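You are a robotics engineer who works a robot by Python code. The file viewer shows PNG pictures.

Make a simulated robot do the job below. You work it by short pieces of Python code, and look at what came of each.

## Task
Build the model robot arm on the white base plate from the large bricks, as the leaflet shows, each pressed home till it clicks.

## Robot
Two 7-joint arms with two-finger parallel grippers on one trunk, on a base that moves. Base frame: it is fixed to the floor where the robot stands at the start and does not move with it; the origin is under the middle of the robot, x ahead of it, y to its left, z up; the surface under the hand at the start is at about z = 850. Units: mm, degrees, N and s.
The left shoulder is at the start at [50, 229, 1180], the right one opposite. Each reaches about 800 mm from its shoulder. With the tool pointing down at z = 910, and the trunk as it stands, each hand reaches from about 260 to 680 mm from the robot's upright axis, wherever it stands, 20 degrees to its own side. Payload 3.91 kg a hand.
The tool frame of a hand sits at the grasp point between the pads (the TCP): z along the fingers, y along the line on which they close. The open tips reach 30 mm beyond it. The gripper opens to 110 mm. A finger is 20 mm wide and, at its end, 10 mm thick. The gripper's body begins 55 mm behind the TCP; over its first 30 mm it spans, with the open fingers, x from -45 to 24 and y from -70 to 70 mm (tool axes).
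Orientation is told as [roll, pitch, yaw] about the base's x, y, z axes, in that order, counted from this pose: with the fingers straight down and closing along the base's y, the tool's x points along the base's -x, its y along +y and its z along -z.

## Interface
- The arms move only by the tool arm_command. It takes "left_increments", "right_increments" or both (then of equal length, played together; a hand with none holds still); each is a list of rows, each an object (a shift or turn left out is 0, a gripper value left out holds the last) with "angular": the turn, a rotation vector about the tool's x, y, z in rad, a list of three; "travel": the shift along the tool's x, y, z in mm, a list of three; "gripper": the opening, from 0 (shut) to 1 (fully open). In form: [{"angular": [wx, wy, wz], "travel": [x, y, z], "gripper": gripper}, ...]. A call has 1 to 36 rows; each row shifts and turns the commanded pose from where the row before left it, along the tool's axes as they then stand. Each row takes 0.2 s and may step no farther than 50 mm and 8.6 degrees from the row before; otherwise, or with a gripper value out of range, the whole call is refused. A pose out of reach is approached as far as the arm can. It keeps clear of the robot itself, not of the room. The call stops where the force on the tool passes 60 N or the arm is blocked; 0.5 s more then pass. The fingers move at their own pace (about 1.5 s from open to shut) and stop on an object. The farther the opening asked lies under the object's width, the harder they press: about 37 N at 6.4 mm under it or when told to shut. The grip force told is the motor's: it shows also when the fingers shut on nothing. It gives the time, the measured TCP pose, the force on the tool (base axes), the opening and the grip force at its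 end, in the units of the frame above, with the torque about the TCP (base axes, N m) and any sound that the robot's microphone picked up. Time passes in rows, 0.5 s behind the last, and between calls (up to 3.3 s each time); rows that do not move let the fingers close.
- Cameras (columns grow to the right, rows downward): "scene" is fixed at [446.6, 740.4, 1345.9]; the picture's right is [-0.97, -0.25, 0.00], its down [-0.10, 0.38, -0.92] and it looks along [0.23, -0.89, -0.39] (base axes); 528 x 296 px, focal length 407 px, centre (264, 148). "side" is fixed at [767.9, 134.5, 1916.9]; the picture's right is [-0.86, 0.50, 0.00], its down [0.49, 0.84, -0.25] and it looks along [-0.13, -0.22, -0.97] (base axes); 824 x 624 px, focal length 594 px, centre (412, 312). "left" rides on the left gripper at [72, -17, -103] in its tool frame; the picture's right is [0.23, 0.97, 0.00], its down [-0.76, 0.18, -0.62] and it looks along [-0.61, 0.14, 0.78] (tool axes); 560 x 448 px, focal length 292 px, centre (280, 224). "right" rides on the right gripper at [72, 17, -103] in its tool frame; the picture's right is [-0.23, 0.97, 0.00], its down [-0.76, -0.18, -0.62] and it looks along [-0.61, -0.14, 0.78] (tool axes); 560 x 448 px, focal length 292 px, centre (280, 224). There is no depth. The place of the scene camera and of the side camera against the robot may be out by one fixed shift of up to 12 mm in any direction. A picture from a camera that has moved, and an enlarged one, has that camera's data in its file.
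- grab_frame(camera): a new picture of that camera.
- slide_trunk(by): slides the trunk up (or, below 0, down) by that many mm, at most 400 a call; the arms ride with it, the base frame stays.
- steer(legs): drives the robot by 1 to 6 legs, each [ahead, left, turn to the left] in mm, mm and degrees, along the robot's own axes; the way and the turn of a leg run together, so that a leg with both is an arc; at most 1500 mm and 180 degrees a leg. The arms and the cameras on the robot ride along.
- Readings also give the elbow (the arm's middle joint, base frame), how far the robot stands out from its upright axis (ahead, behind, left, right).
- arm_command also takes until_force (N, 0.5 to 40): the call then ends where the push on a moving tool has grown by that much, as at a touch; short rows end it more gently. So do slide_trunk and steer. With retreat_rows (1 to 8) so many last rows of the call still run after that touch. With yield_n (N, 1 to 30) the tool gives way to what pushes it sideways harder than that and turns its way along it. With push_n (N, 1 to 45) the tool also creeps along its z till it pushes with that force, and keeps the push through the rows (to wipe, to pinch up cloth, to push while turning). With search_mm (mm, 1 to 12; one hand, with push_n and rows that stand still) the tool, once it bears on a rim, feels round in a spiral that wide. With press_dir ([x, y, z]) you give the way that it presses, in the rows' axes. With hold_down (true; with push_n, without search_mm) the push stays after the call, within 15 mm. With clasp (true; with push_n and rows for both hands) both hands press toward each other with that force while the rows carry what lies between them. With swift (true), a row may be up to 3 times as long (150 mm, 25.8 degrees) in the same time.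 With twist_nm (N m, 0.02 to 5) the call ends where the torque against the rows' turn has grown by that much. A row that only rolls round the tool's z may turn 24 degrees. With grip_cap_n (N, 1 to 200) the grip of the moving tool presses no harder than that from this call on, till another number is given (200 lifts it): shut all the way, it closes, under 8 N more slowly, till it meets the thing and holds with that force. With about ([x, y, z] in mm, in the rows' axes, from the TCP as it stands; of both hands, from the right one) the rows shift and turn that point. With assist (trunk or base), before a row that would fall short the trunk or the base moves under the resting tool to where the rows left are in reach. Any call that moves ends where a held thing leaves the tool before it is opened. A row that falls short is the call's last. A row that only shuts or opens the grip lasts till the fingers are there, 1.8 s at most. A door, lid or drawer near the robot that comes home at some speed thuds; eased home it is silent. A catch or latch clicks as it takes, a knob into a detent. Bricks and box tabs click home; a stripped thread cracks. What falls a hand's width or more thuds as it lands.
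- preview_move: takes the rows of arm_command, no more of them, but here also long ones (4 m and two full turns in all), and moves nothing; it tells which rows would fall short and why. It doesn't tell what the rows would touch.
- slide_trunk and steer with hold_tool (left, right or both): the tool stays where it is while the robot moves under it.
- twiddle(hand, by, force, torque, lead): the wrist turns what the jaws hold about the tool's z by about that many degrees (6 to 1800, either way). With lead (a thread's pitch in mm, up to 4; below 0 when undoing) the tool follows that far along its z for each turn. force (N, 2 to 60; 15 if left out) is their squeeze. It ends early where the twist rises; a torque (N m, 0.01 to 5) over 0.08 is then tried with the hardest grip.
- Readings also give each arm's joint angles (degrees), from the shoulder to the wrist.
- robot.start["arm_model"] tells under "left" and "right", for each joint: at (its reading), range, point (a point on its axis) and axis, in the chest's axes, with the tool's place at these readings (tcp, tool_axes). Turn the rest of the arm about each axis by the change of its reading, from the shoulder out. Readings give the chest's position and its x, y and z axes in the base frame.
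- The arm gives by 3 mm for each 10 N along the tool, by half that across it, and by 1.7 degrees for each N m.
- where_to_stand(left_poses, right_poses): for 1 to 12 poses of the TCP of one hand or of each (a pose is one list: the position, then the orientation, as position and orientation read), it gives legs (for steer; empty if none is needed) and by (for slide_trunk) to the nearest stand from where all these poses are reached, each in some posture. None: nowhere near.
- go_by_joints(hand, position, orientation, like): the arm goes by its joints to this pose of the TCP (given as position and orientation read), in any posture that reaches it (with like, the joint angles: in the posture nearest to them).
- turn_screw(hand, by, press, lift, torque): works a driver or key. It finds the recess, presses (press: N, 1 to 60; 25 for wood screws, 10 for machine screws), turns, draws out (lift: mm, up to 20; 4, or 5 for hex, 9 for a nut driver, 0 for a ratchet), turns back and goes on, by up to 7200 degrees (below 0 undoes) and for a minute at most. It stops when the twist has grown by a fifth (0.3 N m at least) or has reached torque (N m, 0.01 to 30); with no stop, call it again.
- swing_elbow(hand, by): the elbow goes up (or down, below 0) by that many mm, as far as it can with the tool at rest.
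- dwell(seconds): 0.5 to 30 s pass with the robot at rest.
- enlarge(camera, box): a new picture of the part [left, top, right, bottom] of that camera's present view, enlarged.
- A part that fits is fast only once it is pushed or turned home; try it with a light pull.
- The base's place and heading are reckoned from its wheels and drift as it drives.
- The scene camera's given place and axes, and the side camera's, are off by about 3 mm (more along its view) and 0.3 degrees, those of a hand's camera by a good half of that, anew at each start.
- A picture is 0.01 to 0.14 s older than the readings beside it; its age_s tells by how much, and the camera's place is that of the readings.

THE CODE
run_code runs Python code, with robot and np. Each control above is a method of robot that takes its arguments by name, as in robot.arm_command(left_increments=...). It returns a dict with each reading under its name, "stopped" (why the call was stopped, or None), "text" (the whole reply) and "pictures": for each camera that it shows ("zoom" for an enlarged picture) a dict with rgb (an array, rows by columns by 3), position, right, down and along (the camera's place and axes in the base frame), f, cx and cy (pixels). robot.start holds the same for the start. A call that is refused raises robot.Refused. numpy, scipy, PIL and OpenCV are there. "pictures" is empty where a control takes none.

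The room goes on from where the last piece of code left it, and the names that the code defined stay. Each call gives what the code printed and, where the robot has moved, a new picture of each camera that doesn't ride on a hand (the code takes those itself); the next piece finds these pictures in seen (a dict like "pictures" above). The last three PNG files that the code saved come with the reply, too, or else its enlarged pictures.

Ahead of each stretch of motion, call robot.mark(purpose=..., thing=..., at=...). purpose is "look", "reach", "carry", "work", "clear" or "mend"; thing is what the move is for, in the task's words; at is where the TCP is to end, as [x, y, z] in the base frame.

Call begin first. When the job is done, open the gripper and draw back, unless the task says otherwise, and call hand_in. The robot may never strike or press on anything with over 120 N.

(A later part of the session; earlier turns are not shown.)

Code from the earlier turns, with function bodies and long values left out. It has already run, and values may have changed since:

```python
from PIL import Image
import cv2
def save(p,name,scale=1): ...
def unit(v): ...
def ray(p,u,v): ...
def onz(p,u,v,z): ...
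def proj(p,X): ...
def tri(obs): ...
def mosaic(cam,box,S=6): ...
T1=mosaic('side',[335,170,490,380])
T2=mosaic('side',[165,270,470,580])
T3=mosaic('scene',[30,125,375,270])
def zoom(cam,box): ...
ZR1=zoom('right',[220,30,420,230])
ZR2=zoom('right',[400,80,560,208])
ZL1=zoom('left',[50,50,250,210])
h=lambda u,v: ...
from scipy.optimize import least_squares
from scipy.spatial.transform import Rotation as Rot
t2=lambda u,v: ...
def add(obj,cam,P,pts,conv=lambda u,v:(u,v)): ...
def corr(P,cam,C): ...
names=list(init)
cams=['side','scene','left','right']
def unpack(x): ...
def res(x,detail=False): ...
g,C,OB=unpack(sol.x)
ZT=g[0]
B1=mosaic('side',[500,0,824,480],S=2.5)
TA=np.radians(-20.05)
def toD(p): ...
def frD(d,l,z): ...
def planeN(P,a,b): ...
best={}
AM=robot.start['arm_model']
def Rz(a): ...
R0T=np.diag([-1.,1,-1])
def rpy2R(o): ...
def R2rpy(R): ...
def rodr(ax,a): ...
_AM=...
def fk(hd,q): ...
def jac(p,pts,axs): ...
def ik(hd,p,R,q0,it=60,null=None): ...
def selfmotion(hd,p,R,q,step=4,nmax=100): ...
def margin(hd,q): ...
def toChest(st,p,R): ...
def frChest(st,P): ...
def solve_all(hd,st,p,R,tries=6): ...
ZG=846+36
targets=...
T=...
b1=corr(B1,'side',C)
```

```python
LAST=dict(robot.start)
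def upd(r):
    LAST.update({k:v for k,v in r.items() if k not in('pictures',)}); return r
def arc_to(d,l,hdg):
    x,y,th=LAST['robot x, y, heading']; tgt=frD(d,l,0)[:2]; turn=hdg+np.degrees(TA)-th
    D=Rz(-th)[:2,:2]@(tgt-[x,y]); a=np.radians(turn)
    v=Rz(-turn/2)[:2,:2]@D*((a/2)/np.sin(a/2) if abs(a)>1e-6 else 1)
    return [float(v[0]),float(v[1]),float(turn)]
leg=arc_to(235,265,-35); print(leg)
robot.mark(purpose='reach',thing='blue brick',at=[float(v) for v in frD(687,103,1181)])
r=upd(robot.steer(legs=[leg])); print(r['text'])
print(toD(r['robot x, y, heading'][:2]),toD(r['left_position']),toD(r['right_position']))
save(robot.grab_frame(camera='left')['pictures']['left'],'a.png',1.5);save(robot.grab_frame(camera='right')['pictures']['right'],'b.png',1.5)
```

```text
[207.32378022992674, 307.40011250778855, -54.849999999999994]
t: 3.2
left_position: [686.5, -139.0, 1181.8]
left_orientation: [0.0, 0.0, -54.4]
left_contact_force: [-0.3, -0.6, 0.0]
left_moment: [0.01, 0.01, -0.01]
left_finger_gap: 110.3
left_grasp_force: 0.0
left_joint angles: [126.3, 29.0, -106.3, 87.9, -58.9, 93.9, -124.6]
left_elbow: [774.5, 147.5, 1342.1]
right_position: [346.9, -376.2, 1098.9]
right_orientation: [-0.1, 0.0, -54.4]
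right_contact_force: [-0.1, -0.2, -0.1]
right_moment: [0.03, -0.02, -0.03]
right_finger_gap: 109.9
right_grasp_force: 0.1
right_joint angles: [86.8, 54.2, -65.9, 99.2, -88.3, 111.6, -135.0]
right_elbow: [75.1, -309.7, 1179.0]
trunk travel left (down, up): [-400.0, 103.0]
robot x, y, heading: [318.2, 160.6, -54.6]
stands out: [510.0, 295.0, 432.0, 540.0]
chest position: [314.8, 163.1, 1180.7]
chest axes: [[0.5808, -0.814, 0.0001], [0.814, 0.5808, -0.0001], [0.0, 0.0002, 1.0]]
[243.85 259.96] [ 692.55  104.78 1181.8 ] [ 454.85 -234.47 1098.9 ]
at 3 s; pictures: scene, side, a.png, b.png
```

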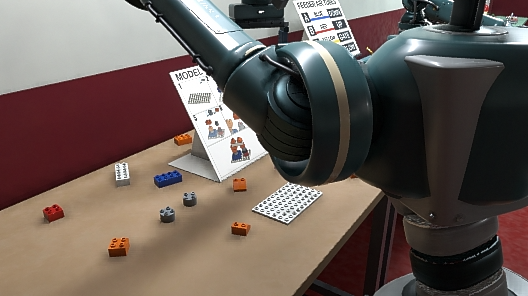

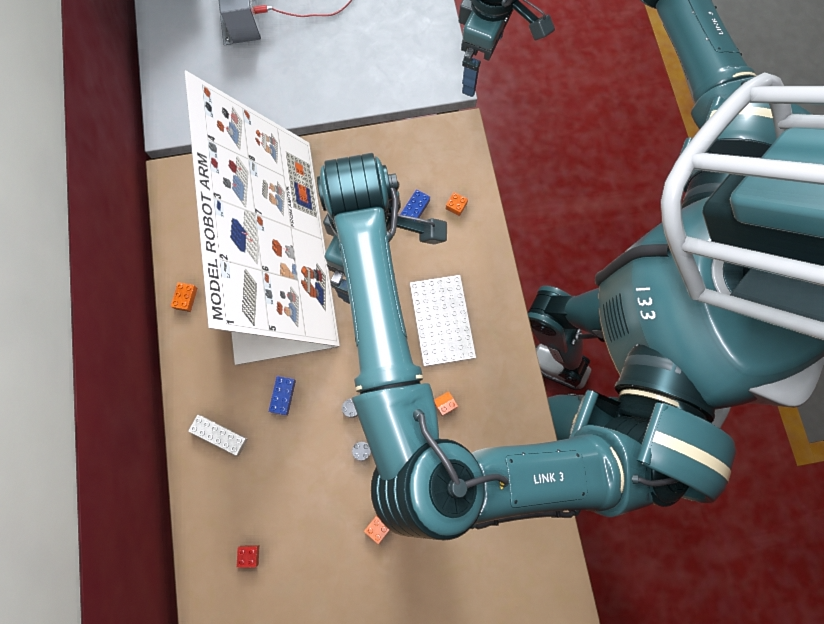

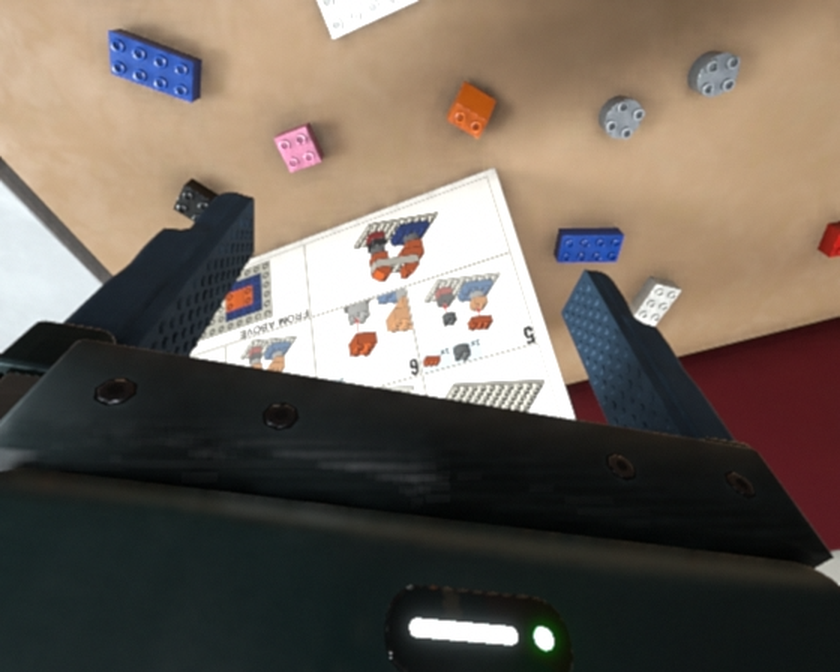

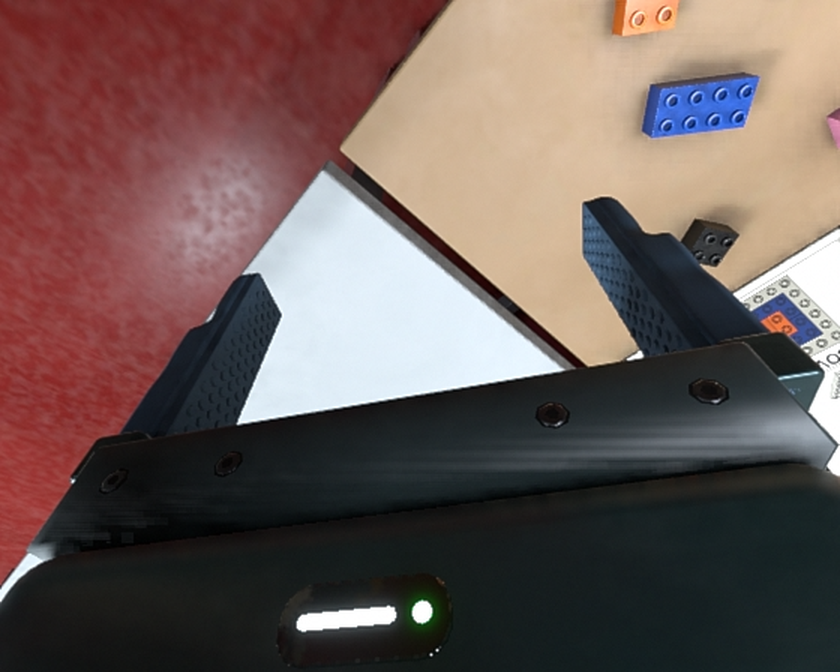

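```python
from scipy.ndimage import map_coordinates, gaussian_filter
DIM=dict(H=19.2,HP=6.4,hs=4.5,ro=4.7,ri=3.1,gap=0.1,lip=6.0)
SPEC={'plate':('box',10,6),'blueR':('box',4,2),'blueL':('box',4,2),'orR':('box',2,2),'orL':('box',2,2),'black':('box',2,2),'pink':('box',2,2),'red':('box',2,2),'or23':('box',3,2),'white':('box',6,2),'rnd1':('round',2,2),'rnd2':('round',2,2),'slope1':('slope',2,2),'slope2':('slope',2,2)}
def boxP(x0,x1,y0,y1,z0,z1): return np.array([[1,0,0,x1],[-1,0,0,-x0],[0,1,0,y1],[0,-1,0,-y0],[0,0,1,z1],[0,0,-1,-z0]],float)
def cylP(cx,cy,r,z0,z1,n=12):
    a=np.arange(n)*2*np.pi/n; return np.vstack([np.c_[np.cos(a),np.sin(a),0*a,r+cx*np.cos(a)+cy*np.sin(a)],[[0,0,1,z1],[0,0,-1,-z0]]])
def studs(n):
    k,nx,ny=SPEC[n]
    if k=='slope': return [(-8,-8),(-8,8)]
    return [((i-(nx-1)/2)*16,(j-(ny-1)/2)*16) for i in range(nx) for j in range(ny)]
def geom(n,D=None):
    D=D or DIM; k,nx,ny=SPEC[n]; H=D['HP'] if n=='plate' else D['H']; a=nx*8-D['gap']; b=ny*8-D['gap']
    X=[];T=[];K=[];S=[]
    def seg(p,q,kk,m=None):
        p=np.array(p,float);q=np.array(q,float); L=np.linalg.norm(q-p)
        for s in (np.arange(m)+.5)/m: X.append(p+(q-p)*s);T.append((q-p)/L);K.append(kk)
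    def circ(cx,cy,r,z,m,kk):
        for t in np.arange(m)*2*np.pi/m: X.append([cx+r*np.cos(t),cy+r*np.sin(t),z]);T.append([-np.sin(t),np.cos(t),0]);K.append(kk)
    e=0.25
    if k=='box':
        c=[(a,b),(-a,b),(-a,-b),(a,-b)]
        for i in range(4):
            p,q=c[i],c[(i+1)%4]; m=8*(nx if i%2==0 else ny)
            seg((*p,H),(*q,H),0,m); seg((*p,0),(*q,0),1,m); seg((*p,0),(*p,H),2,3 if n=='plate' else 10)
        S.append(boxP(-a+e,a-e,-b+e,b-e,e,H-e))
    elif k=='round':
        circ(0,0,a,H,64,0); circ(0,0,a,0,64,1); S.append(cylP(0,0,a-e-.1,e,H-e,32))
    else:
        lp=D['lip']
        for y in(b,-b):
            seg((-a,y,H),(0,y,H),0,8); seg((0,y,H),(a,y,lp),0,10); seg((a,y,lp),(a,y,0),2,3); seg((a,y,0),(-a,y,0),1,16); seg((-a,y,0),(-a,y,H),2,10)
        for x,z,kk in[(-a,H,0),(0,H,0),(a,lp,0),(a,0,1),(-a,0,1)]: seg((x,-b,z),(x,b,z),kk,16)
        nn=unit([H-lp,0,a]); S.append(np.vstack([boxP(-a+e,a-e,-b+e,b-e,e,H-e),[*nn,nn[2]*H-e]]))
    for cx,cy in studs(n):
        circ(cx,cy,D['ro'],H+D['hs'],16,3); circ(cx,cy,D['ri'],H+D['hs'],12,4); S.append(cylP(cx,cy,D['ro']-.1,H-1,H+D['hs']-e))
    return np.array(X),np.array(T),np.array(K),S
GE={n:geom(n) for n in SPEC}
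def hit(o,X,Pl):
    num=Pl[:,3]-Pl[:,:3]@o; den=(X-o)@Pl[:,:3].T
    with np.errstate(divide='ignore',invalid='ignore'): t=num/den
    t0=np.where(den<0,t,0).max(1); t1=np.where(den>0,t,1).min(1)
    return np.maximum(t0,0)<np.minimum(t1,1)
def hand_solids(gap):
    g=gap/2-0.5
    return [boxP(-11.5,11.5,g,g+13,0,31.5),boxP(-11.5,11.5,-g-13,-g,0,31.5),boxP(-13,13,g,g+22,-60,0),boxP(-13,13,-g-22,-g,-60,0),boxP(-45,27,-85,85,-130,-53)]
def visible(o,Xw,world,hands=()):
    vis=np.ones(len(Xw),bool)
    items=[(GE[n][3],R,t) for n,(R,t) in world.items()]+[(hand_solids(gp),R,t) for R,t,gp in hands]
    for S,R,t in items:
        ol=R.T@(o-t); Xl=(Xw-t)@R
        for Pl in S: vis&=~hit(ol,Xl,Pl)
    return vis
def prep(P,s=1.0):
    if P.get('_s')!=s: P['_im']=np.stack([gaussian_filter(np.sqrt(P['rgb'][...,c].astype(np.float32)+8)*16,s) for c in range(3)]); P['_s']=s
    return P['_im']
def measure(P,Xw,Tw,rad,thr=1.2):
    im=prep(P); uv=proj(P,Xw); tn=proj(P,Xw+Tw*.1)-uv; tn/=np.linalg.norm(tn,axis=1)[:,None]+1e-9; nr=np.c_[-tn[:,1],tn[:,0]]
    s=np.arange(-rad-1,rad+1.01,.5); prof=0
    for w in(-1.5,0,1.5):
        Q=uv[:,None]+nr[:,None]*s[None,:,None]+tn[:,None]*w-0.5
        prof=prof+np.stack([map_coordinates(im[c],[Q[...,1],Q[...,0]],order=1,mode='nearest') for c in range(3)],-1)/3
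    gm=np.linalg.norm(prof[:,2:]-prof[:,:-2],axis=-1); s=s[1:-1]
    pk=(gm[:,1:-1]>=gm[:,:-2])&(gm[:,1:-1]>=gm[:,2:])
    sc_=np.where(pk,np.sqrt(gm[:,1:-1])*np.exp(-.5*(s[1:-1]/(rad*.8))**2),0); j=sc_.argmax(1)+1; i=np.arange(len(uv))
    a,b,c=gm[i,j-1],gm[i,j],gm[i,j+1]; off=s[j]+.5*np.clip(.5*(a-c)/(a-2*b+c-1e-9),-1,1)
    Hh,Ww=im.shape[1:]; ok=(sc_.max(1)>0)&(b>thr)&(uv[:,0]>4)&(uv[:,0]<Ww-4)&(uv[:,1]>4)&(uv[:,1]<Hh-4)
    return uv+nr*off[:,None],nr,ok,np.minimum(b,12)/12
def mv(pose,x):
    R,t=pose; return Rot.from_rotvec(np.radians(x[3:6])).as_matrix()@R,t+x[:3]
def handpose(hd,r=None):
    r=r or LAST; return rpy2R(r[hd+'_orientation']),np.array(r[hd+'_position'],float),r[hd+'_finger_gap']
def samples(P,group,world,hands,kinds=None):
    X=np.vstack([GE[n][0]@world[n][0].T+world[n][1] for n in group]); T=np.vstack([GE[n][1]@world[n][0].T for n in group]); K=np.concatenate([GE[n][2] for n in group])
    uv=proj(P,X); Hh,Ww=P['rgb'].shape[:2]; m=(uv[:,0]>0)&(uv[:,0]<Ww)&(uv[:,1]>0)&(uv[:,1]<Hh)&((X-P['position'])@P['along']>20)
    if kinds is not None: m&=np.isin(K,kinds)
    X,T,K=X[m],T[m],K[m]; v=visible(np.array(P['position']),X,world,hands); return X[v],T[v],K[v]
def coarse(P,group,world,hands,rng=6,step=1.,yaws=(0,),zs=(0,)):
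    X,T,K=samples(P,group,world,hands); 
    if len(X)>700: i=np.random.RandomState(0).choice(len(X),700,False); X,T=X[i],T[i]
    c=world[group[0]][1]; ppm=P['f']/((c-P['position'])@P['along']); im=prep(P)
    gx=np.stack([cv2.Sobel(a,cv2.CV_32F,1,0)/8 for a in im]); gy=np.stack([cv2.Sobel(a,cv2.CV_32F,0,1)/8 for a in im])
    J=[(gx*gx).sum(0),(gx*gy).sum(0),(gy*gy).sum(0)]; mg=np.sqrt(J[0]+J[2])+1e-6; w=np.minimum(mg,8)/mg**2
    A=gaussian_filter((J[0]-J[2])*w,ppm*step*.4); B=gaussian_filter(2*J[1]*w,ppm*step*.4); best=(-1e9,None)
    gr=np.arange(-rng,rng+.01,step); G=np.array([(a,b,z) for a in gr for b in gr for z in zs])
    for yw in yaws:
        Xr=(X-c)@Rz(yw).T+c; uv=proj(P,Xr); tn=proj(P,Xr+T@Rz(yw).T*.1)-uv; an=2*np.arctan2(tn[:,0],-tn[:,1])
        Q=proj(P,Xr[None]+G[:,None]).astype(int); u=np.clip(Q[...,0],0,A.shape[1]-1); v=np.clip(Q[...,1],0,A.shape[0]-1)
        s=(A[v,u]*np.cos(an)+B[v,u]*np.sin(an)).mean(1); j=s.argmax()
        if s[j]>best[0]: best=(s[j],np.r_[G[j],0,0,yw])
    apply(group,world,best[1]); return best
def apply(group,world,x):
    c=world[group[0]][1].copy(); Rm=Rot.from_rotvec(np.radians(x[3:6])).as_matrix()
    for n in group: R,t=world[n]; world[n]=(Rm@R,Rm@(t-c)+c+x[:3])
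def fit(views,group,world,dof=(0,1,2,5),rads=(1.5,1.0,.7,.5,.5),kinds=None,prior=(20,20,20,5,5,20)):
    dof=list(dof); tot=np.zeros(6)
    for rad in rads:
        c=world[group[0]][1]; M=[]
        for P,hands in views:
            X,T,K=samples(P,group,world,hands,kinds)
            if len(X)<5: continue
            ppm=P['f']/((c-P['position'])@P['along']); q,nr,ok,w=measure(P,X,T,max(2,rad*ppm)); M.append((P,X[ok],q[ok],nr[ok],np.sqrt(w[ok]),ppm))
        def f(y):
            x=np.zeros(6); x[dof]=y; Rm=Rot.from_rotvec(np.radians(x[3:])).as_matrix()
            return np.concatenate([((proj(P,(X-c)@Rm.T+c+x[:3])-q)*nr).sum(1)*w/max(.6,.12*ppm) for P,X,q,nr,w,ppm in M]+[((tot+x)/np.array(prior))[dof]])
        s=least_squares(f,np.zeros(len(dof)),loss='cauchy',f_scale=1.0); x=np.zeros(6); x[dof]=s.x; tot+=x; apply(group,world,x)
    return dict(n=len(s.fun),med=round(float(np.median(abs(s.fun))),2),d=tot)
def overlay(P,world,hands,name,group=None,scale=1,crop=None):
    im=cv2.resize(P['rgb'],None,fx=scale,fy=scale,interpolation=cv2.INTER_CUBIC); X,T,K=samples(P,group or list(world),world,hands)
    uv=proj(P,X)*scale
    for u,v in uv: cv2.circle(im,(int((u-.5)*8),int((v-.5)*8)),7,(0,255,0),-1,cv2.LINE_AA,3)
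    if crop and len(uv): im=im[max(0,int(uv[:,1].min())-crop):int(uv[:,1].max())+crop,max(0,int(uv[:,0].min())-crop):int(uv[:,0].max())+crop]
    Image.fromarray(im).save(name)
def yawof(R): return np.degrees(np.arctan2(R[1,0],R[0,0]))
def show(n,world): R,t=world[n]; return f"{n} D{toD(t)} yaw {yawof(R)+20.05:.2f} up {np.degrees(toD(R[:,2])[:2])}"
W0={n:(Rz(OB[n][2]),np.array([*OB[n][:2],ZT])) for n in names}
# dimensions from the sharp right-hand enlargements
for P,n in[(ZR2,'plate'),(ZR1,'blueR'),(ZR1,'orR'),(ZR1,'pink')]:
    w={n:W0[n]}; hn=[handpose('right',robot.start)]; coarse(P,[n],w,hn,2,.5); print(fit([(P,hn)],[n],w),show(n,w))
    X,T,K=samples(P,[n],w,hn); q,nr,ok,ww=measure(P,X,T,4); e=((q-proj(P,X))*nr).sum(1)/(P['f']/((X-P['position'])@P['along']))
    print([ (k,round(float(np.median(e[ok&(K==k)])),2)) for k in range(5) if (ok&(K==k)).any()])
    if n in('plate','blueR'): overlay(P,w,hn,n+'.png',scale=3,crop=30)
```

```text
{'n': 1027, 'med': 0.81, 'd': array([ 0.33,  0.01, -0.62,  0.  ,  0.  , -0.06])} plate D[583.78 134.25 845.75] yaw 89.06 up [0. 0.]
[(0, -0.06), (1, 0.59), (2, 0.02), (3, -0.12), (4, -0.21)]
{'n': 383, 'med': 0.36, 'd': array([ 1.34, -0.08, -3.39,  0.  ,  0.  , -0.18])} blueR D[595.43 -91.73 842.98] yaw 49.28 up [0. 0.]
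[(0, 0.04), (1, -0.06), (2, -0.05), (3, -0.46), (4, -0.21)]
{'n': 240, 'med': 0.5, 'd': array([ 0.61,  0.  , -5.29,  0.  ,  0.  , -0.4 ])} orR D[514.62 -85.13 841.08] yaw 139.99 up [0. 0.]
[(0, -0.01), (1, -0.11), (2, 0.0), (3, 0.3), (4, 0.09)]
{'n': 236, 'med': 0.44, 'd': array([ 2.98, -0.02, -4.18,  0.  ,  0.  , -0.48])} pink D[695.74 -12.49 842.19] yaw 86.93 up [0. 0.]
[(0, 0.13), (1, -0.09), (2, -0.14), (3, -1.74), (4, -0.48)]
at 3 s; pictures: plate.png, blueR.png
```

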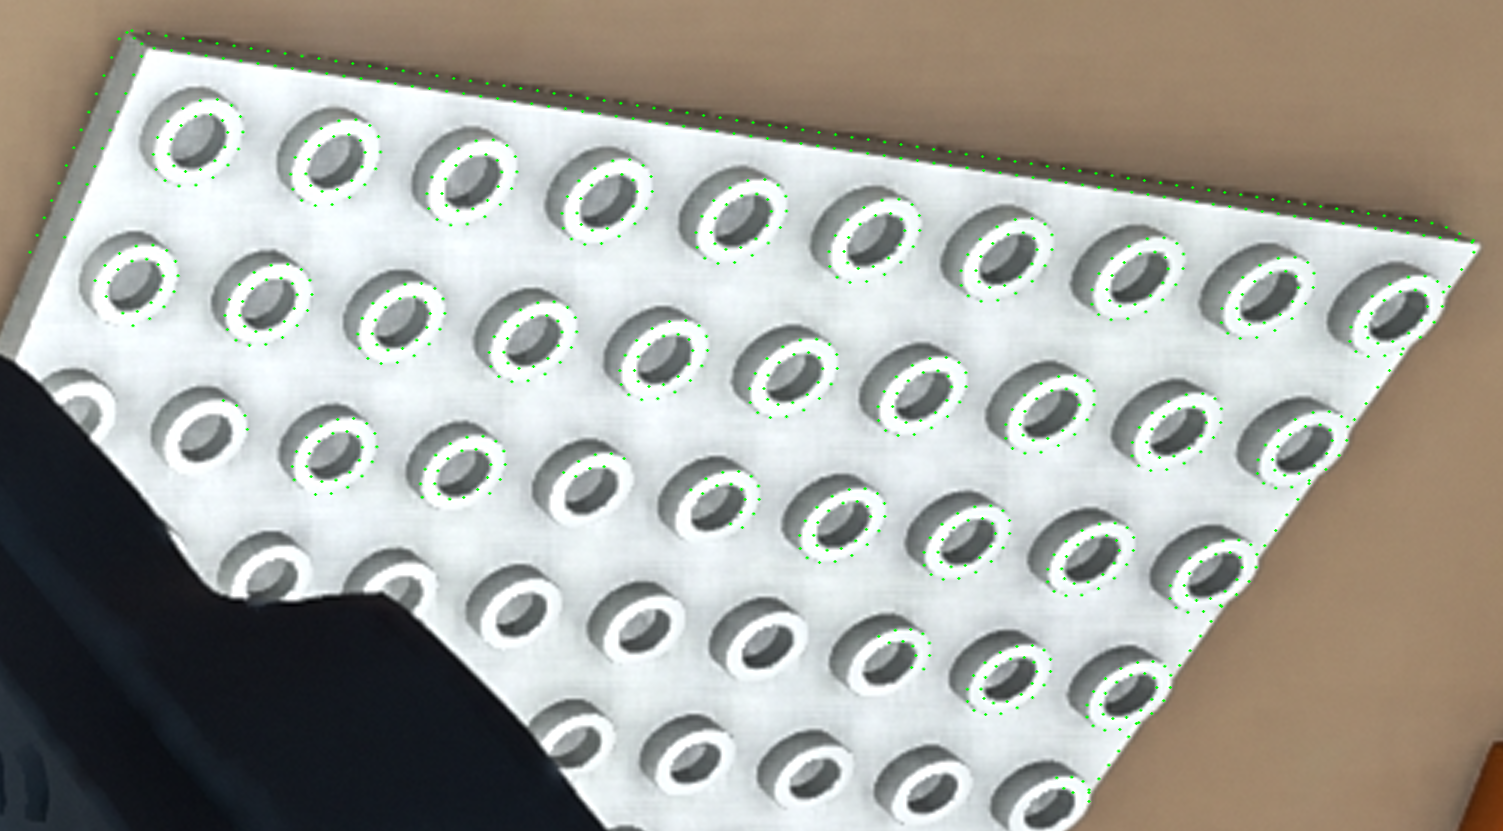

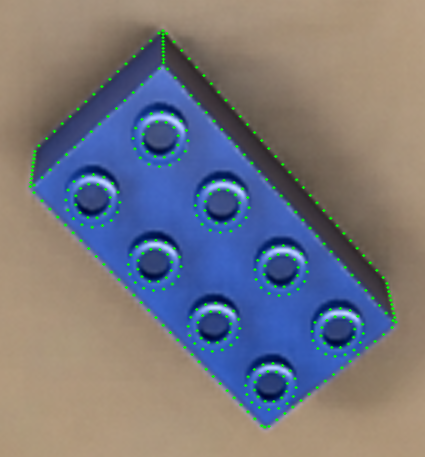

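```python
dk=['H','HP','hs','ro','ri','gap','lip']
views=[(T1,'side',[]),(T2,'side',[]),(T3,'scene',[]),(ZR1,'right',[handpose('right',robot.start)]),(ZR2,'right',[handpose('right',robot.start)]),(ZL1,'left',[handpose('left',robot.start)])]
for P,_,_ in views: prep(P)
Cc={k:v.copy() for k,v in C.items()}; Wb=dict(W0); zt=ZT; DIM.update(HP=5.2,ro=4.6,ri=2.9,gap=.2,hs=4.3)
for it,rad in enumerate([4,3,2.5,2,2]):
    GE.update({n:geom(n) for n in SPEC})
    Bs={n:np.stack([geom(n,{**DIM,k:DIM[k]+1})[0]-GE[n][0] for k in dk],-1) for n in names}
    Ms=[]
    for P,cam,hn in views:
        Pc=corr(P,cam,Cc)
        for i,n in enumerate(names):
            R,t=Wb[n]; X=GE[n][0]@R.T+t; uv=proj(Pc,X); Hh,Ww=P['rgb'].shape[:2]
            m=(uv[:,0]>0)&(uv[:,0]<Ww)&(uv[:,1]>0)&(uv[:,1]<Hh)
            if m.sum()<20: continue
            m&=visible(Pc['position'],X,{n:Wb[n]},hn); idx=np.where(m)[0]
            if len(idx)<20: continue
            q,nr,ok,w=measure(Pc,X[idx],GE[n][1][idx]@R.T,rad); idx=idx[ok]
            Ms.append((P,cam,i,n,idx,q[ok],nr[ok],np.sqrt(w[ok])))
    xs=np.concatenate([Cc[c] for c in cams]+[[*Wb[n][1][:2],yawof(Wb[n][0])] for n in names]+[[zt],np.zeros(7)])
    def f(x):
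        CC={c:x[6*i:6*i+6] for i,c in enumerate(cams)}; r=[]
        for P,cam,i,n,idx,q,nr,w in Ms:
            o=x[24+3*i:27+3*i]; X=(GE[n][0][idx]+Bs[n][idx]@x[-7:])@Rz(o[2]).T+[o[0],o[1],x[-8]]
            r.append(((proj(corr(P,cam,CC),X)-q)*nr).sum(1)*w/.6)
        pr=np.r_[(x[0:3]-x[6:9])/4,x[0:3]/10,x[3:6]/.3,x[9:12]/.3,x[12:15]/1.5,x[15:18]/.18,x[18:21]/1.5,x[21:24]/.18]
        r=np.concatenate(r); r=np.sign(r)*np.sqrt(np.log1p(r*r))
        return np.r_[r,pr*3]
    s=least_squares(f,xs,max_nfev=12); x=s.x
    Cc={c:x[6*i:6*i+6].copy() for i,c in enumerate(cams)}; zt=x[-8]
    for i,n in enumerate(names): o=x[24+3*i:27+3*i]; Wb[n]=(Rz(o[2]),np.array([o[0],o[1],zt]))
    for k,dv in zip(dk,x[-7:]): DIM[k]+=dv
    print(it,round(zt,2),{k:round(v,2) for k,v in DIM.items()},np.median(abs(s.fun)))
print(Cc)
for n in names: print(show(n,Wb))
GE.update({n:geom(n) for n in SPEC})
overlay(corr(T3,'scene',Cc),Wb,[],'a.png',group=['slope1','slope2','rnd1','rnd2'],scale=3,crop=30)
```

```text
0 847.08 {'H': np.float64(18.88), 'HP': np.float64(6.01), 'hs': np.float64(4.21), 'ro': np.float64(4.48), 'ri': np.float64(2.93), 'gap': np.float64(0.29), 'lip': np.float64(6.72)} 0.4509186730509011
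1 847.13 {'H': np.float64(18.78), 'HP': np.float64(6.05), 'hs': np.float64(4.17), 'ro': np.float64(4.5), 'ri': np.float64(2.92), 'gap': np.float64(0.28), 'lip': np.float64(6.7)} 0.4199424760375989
2 847.11 {'H': np.float64(18.78), 'HP': np.float64(6.07), 'hs': np.float64(4.17), 'ro': np.float64(4.51), 'ri': np.float64(2.92), 'gap': np.float64(0.27), 'lip': np.float64(6.71)} 0.4081233054624689
3 847.09 {'H': np.float64(18.77), 'HP': np.float64(6.08), 'hs': np.float64(4.2), 'ro': np.float64(4.52), 'ri': np.float64(2.91), 'gap': np.float64(0.27), 'lip': np.float64(6.72)} 0.4119442703122502
4 847.08 {'H': np.float64(18.77), 'HP': np.float64(6.08), 'hs': np.float64(4.2), 'ro': np.float64(4.53), 'ri': np.float64(2.91), 'gap': np.float64(0.27), 'lip': np.float64(6.72)} 0.4120917451466104
{'side': array([ 1.46, -5.28, -2.44, -0.12, -0.23,  0.15]), 'scene': array([ 0.25, -2.6 , -3.59,  0.06,  0.13,  0.03]), 'left': array([ 1.12, -0.75, -1.07,  0.01, -0.02,  0.02]), 'right': array([-1.11,  0.86,  1.14, -0.1 ,  0.  ,  0.04])}
plate D[582.33 134.28 847.08] yaw 89.15 up [0. 0.]
blueR D[593.22 -91.95 847.08] yaw 49.35 up [0. 0.]
orR D[512.71 -85.67 847.08] yaw 140.36 up [0. 0.]
black D[ 702.07 -136.7   847.08] yaw 120.67 up [0. 0.]
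pink D[692.03 -13.53 847.08] yaw 87.39 up [0. 0.]
or23 D[1045.98    9.51  847.08] yaw 69.56 up [0. 0.]
blueL D[888.34 222.59 847.08] yaw 69.97 up [0. 0.]
white D[1006.61  271.24  847.08] yaw 144.61 up [0. 0.]
red D[976.18 477.26 847.08] yaw 80.57 up [0. 0.]
rnd1 D[770.87 265.87 847.08] yaw 137.66 up [0. 0.]
rnd2 D[764.03 341.72 847.08] yaw 170.12 up [0. 0.]
orL D[757.72 472.98 847.08] yaw 130.66 up [0. 0.]
slope1 D[718.36 144.36 847.08] yaw 131.49 up [0. 0.]
slope2 D[605.8  286.25 847.08] yaw -70.50 up [0. 0.]
at 3 s; pictures: a.png
```

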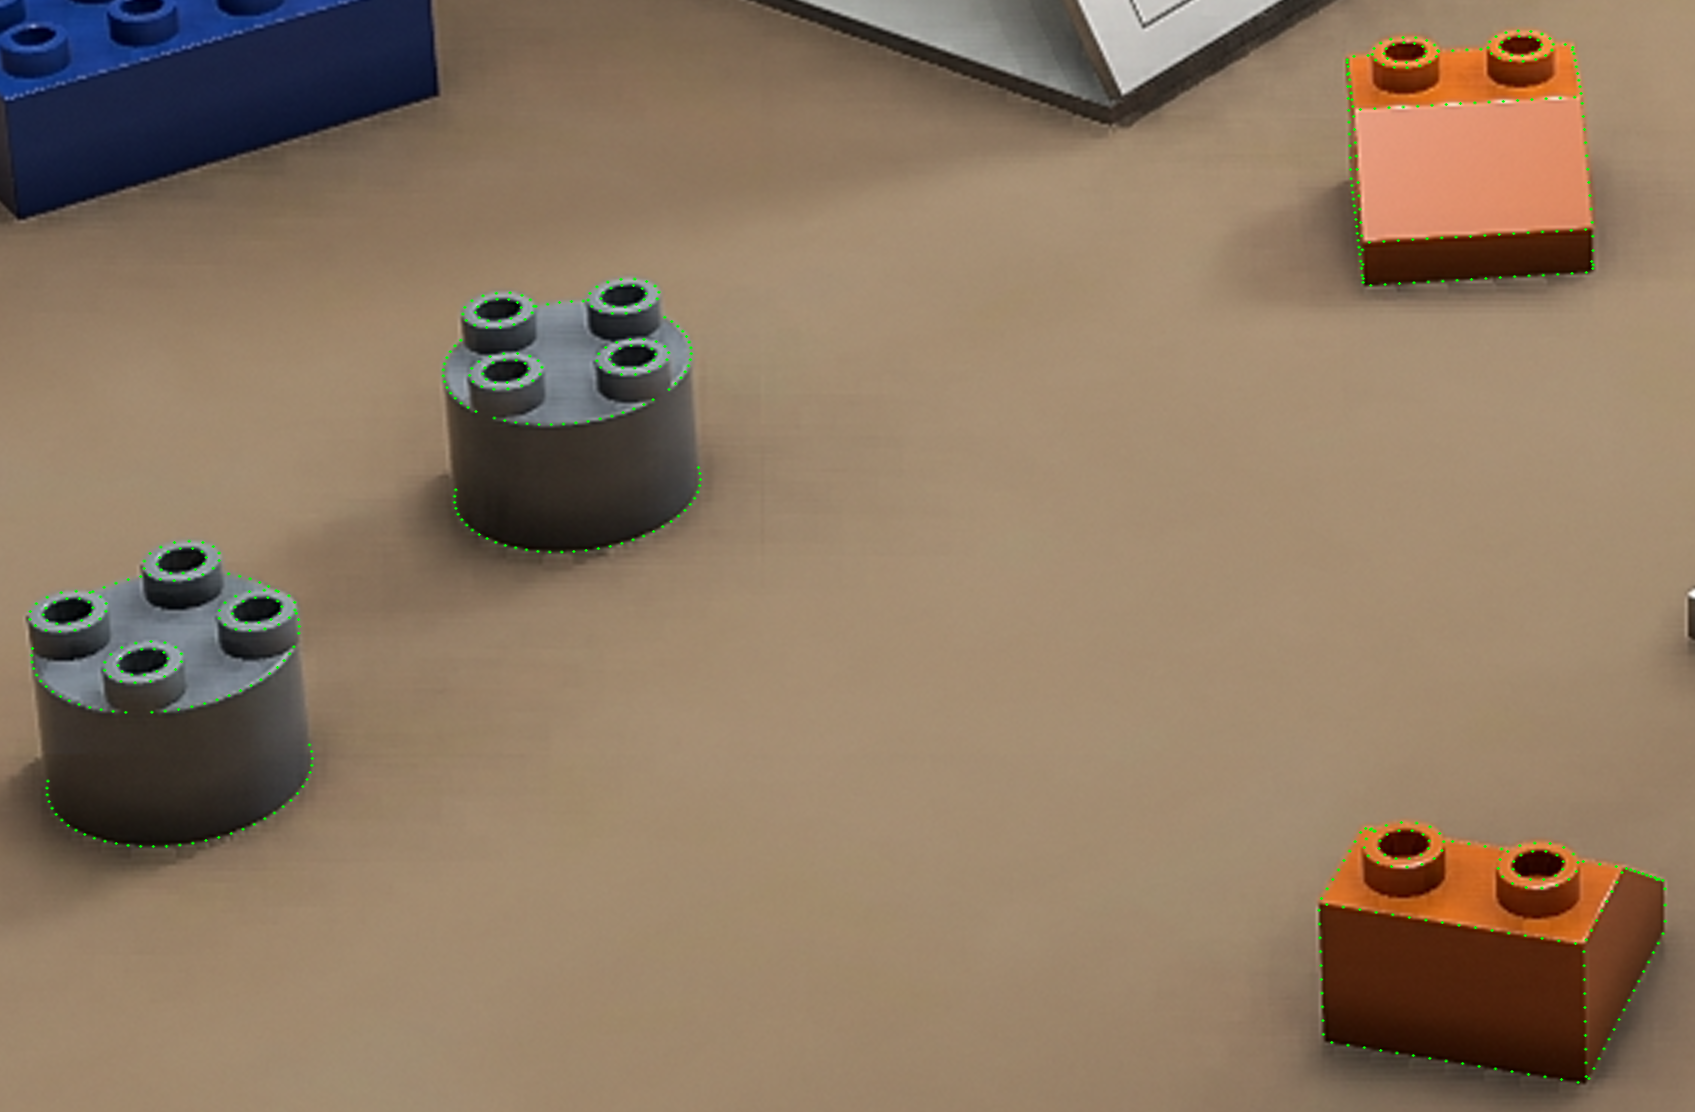

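```python
C=Cc; ZT=zt; LV=19.2
def snap(cam,box=None,S=3):
    P=robot.grab_frame(camera=cam)['pictures'][cam]; H,W=P['rgb'].shape[:2]; w,h=W/S,H/S
    x0,y0,x1,y1=box if box is not None else (0,0,W,H)
    x0=max(0,int(x0));y0=max(0,int(y0));x1=min(W,int(x1));y1=min(H,int(y1))
    out=np.zeros((int((y1-y0)*S),int((x1-x0)*S),3),np.uint8); done=np.zeros(out.shape[:2],bool)
    def starts(a,b,w,Wm):
        n=max(1,int(np.ceil((b-a-w+4)/(w-4)))+1)
        return [np.clip((a+b-w)/2,0,Wm-w)] if n==1 else [np.clip(v,0,Wm-w) for v in np.linspace(a-2,b-w+2,n)]
    for ya in starts(y0,y1,h,H):
        for xa in starts(x0,x1,w,W):
            z=robot.enlarge(camera=cam,box=[float(xa),float(ya),float(xa+w),float(ya+h)])['pictures']['zoom']; s=z['f']/P['f']
            M=np.array([[S/s,0,S*(P['cx']-z['cx']/s-x0)+.5*S/s-.5],[0,S/s,S*(P['cy']-z['cy']/s-y0)+.5*S/s-.5]])
            im=cv2.warpAffine(z['rgb'],M,out.shape[1::-1],flags=cv2.INTER_CUBIC,borderMode=cv2.BORDER_REPLICATE)
            m=cv2.warpAffine(np.full(z['rgb'].shape[:2],255,np.uint8),M,out.shape[1::-1])==255
            ov=m&done
            if ov.sum()>200:
                gsc=np.median(out[ov].astype(float)+1,0)/np.median(im[ov].astype(float)+1,0); im=np.clip(im*gsc,0,255).astype(np.uint8)
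            out[m&~done]=im[m&~done]; done|=m
    q=dict(P); q['rgb']=out; q['f']=P['f']*S; q['cx']=(P['cx']-x0)*S; q['cy']=(P['cy']-y0)*S
    return q
WH={}
for hd,grp in(('left',['slope1','blueR','pink','rnd1','rnd2','blueL','plate','white']),('right',['blueR','orR','black'])):
    P=snap(hd,(0,0,560,240),2); hn=[handpose(hd)]; w=dict(Wb); allg=grp+[n for n in names if n not in grp]
    print(coarse(P,allg,w,hn,14,1.5,yaws=(-1,0,1))); print(fit([(P,hn)],allg,w,rads=(3,2,1.5,1,1)))
    print(show('plate',w),show('blueL',w),show('blueR',w)); WH[hd]=w; overlay(P,w,hn,hd+'.png',scale=1.5)
```

```text
(np.float64(3.7142101120781095), array([-0.5, -2. ,  0. ,  0. ,  0. ,  0. ]))
{'n': 2141, 'med': 0.63, 'd': array([ 0.36, -0.21,  1.41,  0.  ,  0.  , -0.36])}
plate D[582.9  133.02 848.48] yaw 88.78 up [0. 0.] blueL D[889.46 219.39 848.48] yaw 69.60 up [0. 0.] blueR D[592.35 -93.27 848.48] yaw 48.99 up [0. 0.]
(np.float64(5.559838374232831), array([ 1., -2.,  0.,  0.,  0.,  0.]))
{'n': 575, 'med': 0.26, 'd': array([ 0.76, -0.4 , -0.84,  0.  ,  0.  , -0.24])}
plate D[585.77 132.67 846.23] yaw 88.90 up [0. 0.] blueL D[892.15 219.68 846.23] yaw 69.72 up [0. 0.] blueR D[595.7  -93.6  846.23] yaw 49.11 up [0. 0.]
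at 3 s; pictures: left.png, right.png
```

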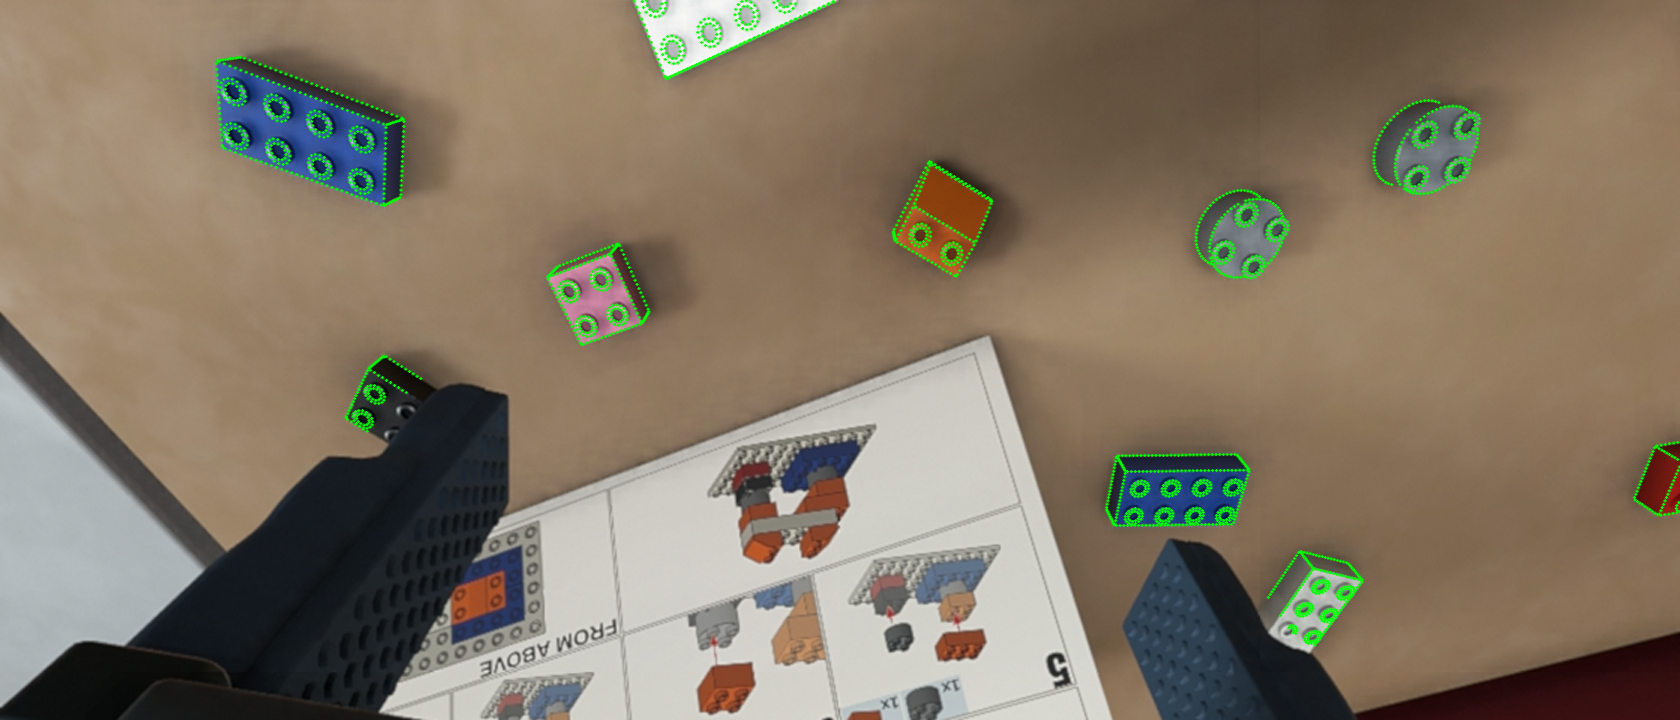

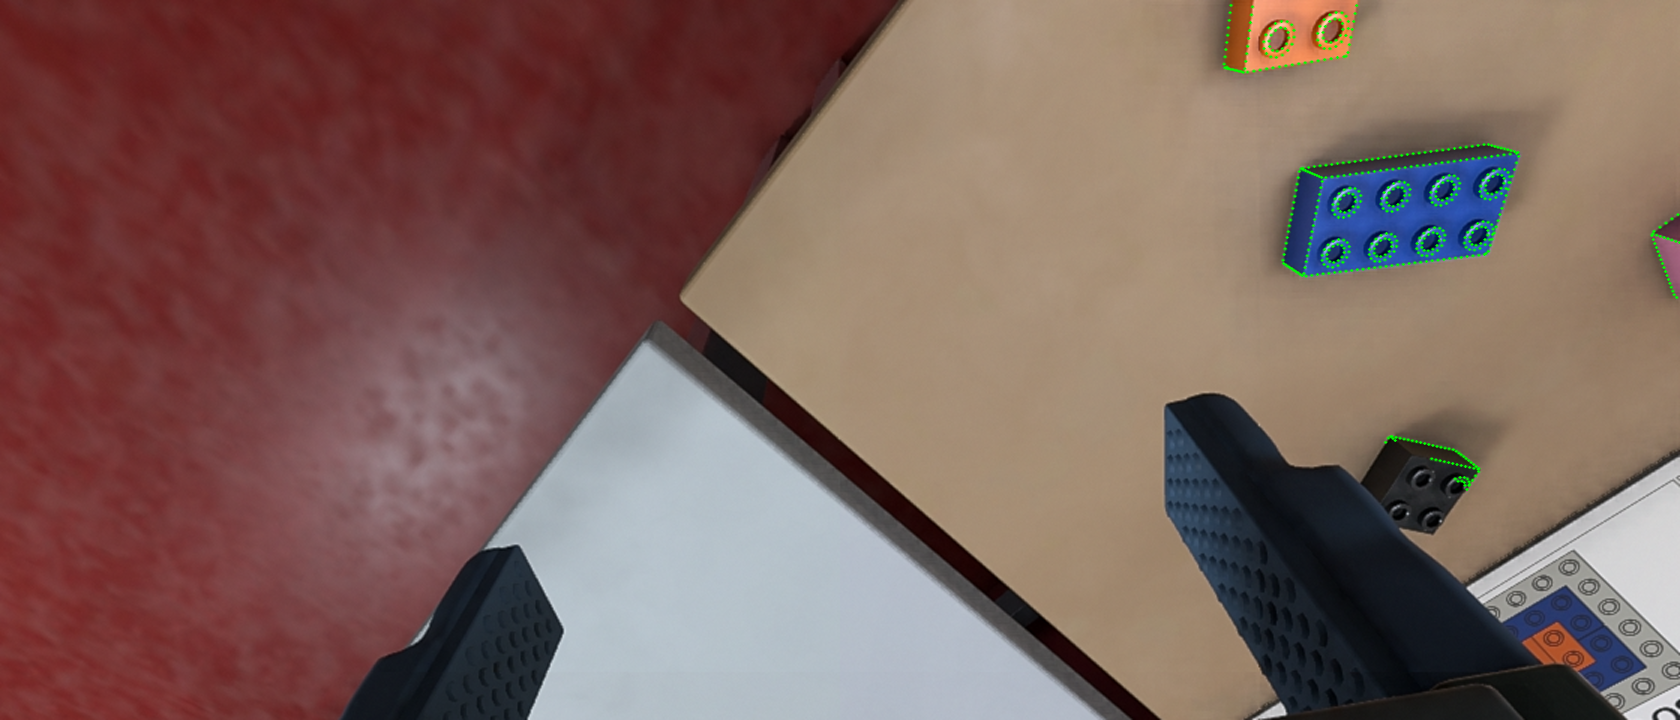

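```python
from math import comb
def RD(psi,tilt=0): return Rz(psi-20.05)@Rot.from_euler('y',tilt,degrees=True).as_matrix()@R0T
def prof(n,ramp=2.5,a=0,b=None):
    b=n if b is None else b; t=np.arange(n)+.5; v=np.clip(np.minimum(t-a,b-t)/ramp,0,1); v=np.where(v>0,np.sin(v*np.pi/2),0); return np.cumsum(v)/v.sum()
def bez(ctrl,s):
    ctrl=np.array(ctrl,float); m=len(ctrl)-1; u=np.linspace(0,1,400)[:,None]
    c=sum(comb(m,i)*u**i*(1-u)**(m-i)*ctrl[i] for i in range(m+1)); L=np.r_[0,np.cumsum(np.linalg.norm(np.diff(c,axis=0),axis=1))]
    return np.stack([np.interp(s*L[-1],L,c[:,k]) for k in range(3)],1),L[-1]
CMD={hd:handpose(hd)[:2] for hd in('left','right')}
def path(hd,ctrl,R1=None,turn=None,n=None,v=36,rw=(0,1),start=None,ramp=2.5):
    R0,p0=start or CMD[hd]; R1=R0 if R1 is None else R1
    if turn is None:
        x0=R0[:,1];x1=R1[:,1]; turn=(np.degrees(np.arctan2(x1[1],x1[0])-np.arctan2(x0[1],x0[0]))+180)%360-180
    else:
        x0=R0[:,1];x1=R1[:,1]; t_=np.degrees(np.arctan2(x1[1],x1[0])-np.arctan2(x0[1],x0[0])); turn=t_+360*round((turn-t_)/360)
    rest=Rot.from_matrix((Rz(turn)@R0).T@R1).as_rotvec(); ang=np.hypot(turn,np.degrees(np.linalg.norm(rest)))
    L=bez([p0]+list(ctrl),np.array([1.]))[1]
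    if n is None: n=int(max(3,np.ceil(L/v+2),np.ceil((ang/8.3+1.3)/(rw[1]-rw[0]))))
    P,_=bez([p0]+list(ctrl),prof(n,min(ramp,n/2))); sr=prof(n,1.5,rw[0]*n,rw[1]*n)
    return [(Rz(turn*s)@R0@Rot.from_rotvec(rest*s).as_matrix(),p) for s,p in zip(sr,P)]
def rows(hd,poses,grip=None,start=None):
    R,p=start or CMD[hd]; out=[]
    for i,(R2,p2) in enumerate(poses):
        r={'travel':[float(v) for v in R.T@(p2-p)],'angular':[float(v) for v in Rot.from_matrix(R.T@R2).as_rotvec()]}
        gq=grip.get(i) if isinstance(grip,dict) else (grip if i==0 else None)
        if gq is not None: r['gripper']=float(gq/110)
        out.append(r); R,p=R2,p2
    return out
def brief(r,hd):
    R,p,gp=handpose(hd,r); e=p-CMD[hd][1]; er=np.degrees(Rot.from_matrix(R@CMD[hd][0].T).as_rotvec())
    print(hd,'t',r['t'],'D',toD(p),'err',toD(e),toD(er),'F',toD(r[hd+'_contact_force']),'gap',gp,'grip',r[hd+'_grasp_force'],'q',np.round(r[hd+'_joint angles']),'elb',np.round(toD(r[hd+'_elbow'])),'chest z',r['chest position'][2],'STOP' if r['stopped'] else '',r['stopped'] or '')
    known=('t:','left_','right_','trunk travel','robot x','stands out','chest ')
    for ln in r['text'].split('\n'):
        if not ln.startswith(known): print('   >',ln)
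def run(hd,poses,grip=None,**kw):
    r=upd(robot.arm_command(**{hd+'_increments':rows(hd,poses,grip)},**kw)); CMD[hd]=poses[-1]; brief(r,hd); return r
def prev(hd,poses,start=None): 
    t=robot.preview_move(**{hd+'_increments':rows(hd,poses)})['text']; print('preview',len(poses),t)
def mark(purpose,thing,p): robot.mark(purpose=purpose,thing=thing,at=[round(float(v),1) for v in p])
Z=np.array([0,0,1.]); GH=36.5
R,t=WH['left']['blueL']; psi=yawof(R)+20.05+180; ax=R[:,0]
pre=t+Z*(GH+48)+ax*35
ps=path('left',[frD(740,250,1150),frD(895,300,1040),pre],RD(psi),turn=284,n=36)
print(max(np.linalg.norm(x['angular']) for x in rows('left',ps))*57.3)
prev('left',ps)
for R_,p_ in ps[::3]: print(toD(p_),round(yawof(R_@R0T)+20))
```

```text
8.11353978811458
preview 36 every row is in reach
[ 693.68  108.16 1181.04] -30
[ 705.86  137.79 1172.71] -6
[ 722.31  166.81 1161.03] 18
[ 741.61  192.68 1146.63] 43
[ 763.04  215.12 1129.68] 67
[ 785.83  233.98 1110.33] 91
[ 809.28  249.15 1088.65] 116
[ 832.62  260.42 1064.61] 140
[ 854.93  267.47 1038.12] 164
[ 874.96  269.74 1009.11] 189
[890.88 266.51 977.78] -147
[900.29 257.18 945.1 ] -123
at 3 s; pictures: scene, side
```

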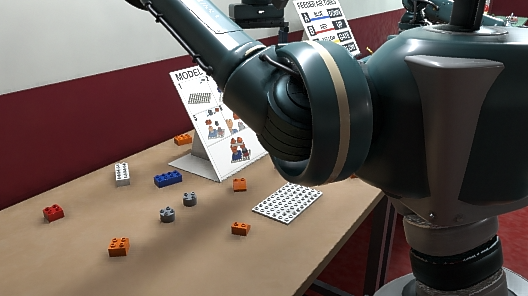

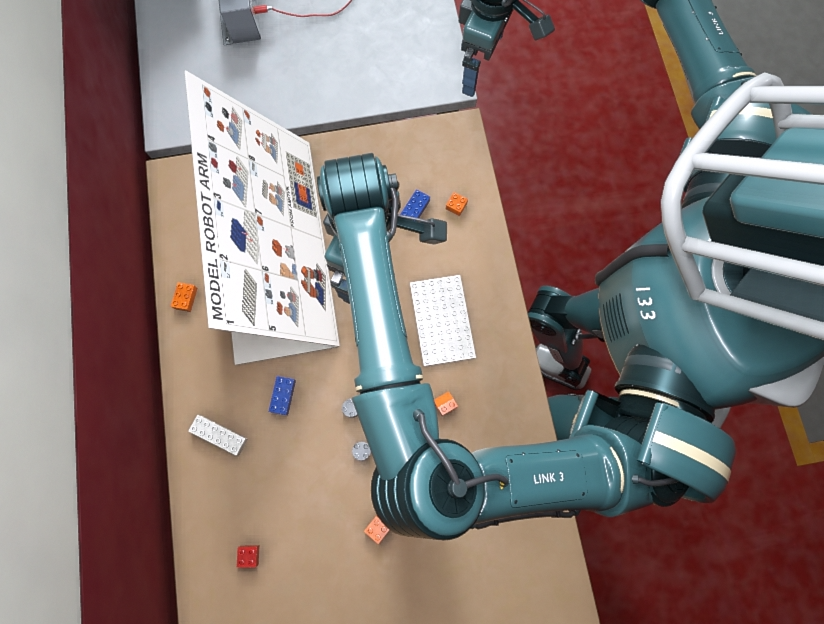

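```python
def boxfor(P0,pts,m=25):
    uv=proj(P0,pts); return (uv[:,0].min()-m,uv[:,1].min()-m,uv[:,0].max()+m,uv[:,1].max()+m)
def campose(hd): return robot.grab_frame(camera=hd)['pictures'][hd]
def look_brick(hd,n,name='a.png',dof=(0,1,2,5),S=4,rng=4):
    w=WH[hd]; R,t=w[n]; P=snap(hd,boxfor(campose(hd),GE[n][0]@R.T+t),S); hn=[handpose(hd)]; ww={n:w[n]}; t0=t.copy()
    c=coarse(P,[n],ww,hn,rng,1,yaws=(-2,0,2)); f=fit([(P,hn)],[n],ww,dof=dof); print(round(c[0],1),f,show(n,ww),'moved',toD(ww[n][1]-t0))
    overlay(P,ww,hn,name,scale=1.5); w[n]=ww[n]; return P
mark('reach','blue brick',pre)
r=run('left',ps,grip={10:56})
P=look_brick('left','blueL')
save(campose('left'),'b.png',1.5)
```

```text
left t 10.7 D [901.8  250.13 932.2 ] err [ 0.14 -2.06 -0.78] [ 0.01  0.32 -0.25] F [ 0.42 -0.27 -0.8 ] gap 56.2 grip 0.1 q [ 102.   45. -123.   69.  -72.   71.  122.] elb [ 717.  468. 1218.] chest z 1181.0  
   > left joints allow a turn about the tool's z of: [290.0, -50.0]
5.2 {'n': 399, 'med': 0.62, 'd': array([0.2 , 0.03, 0.87, 0.  , 0.  , 0.09])} blueL D[891.86 219.23 849.35] yaw 69.69 up [0. 0.] moved [ 2.4  -0.15  0.87]
at 11 s; pictures: scene, side, a.png, b.png
```

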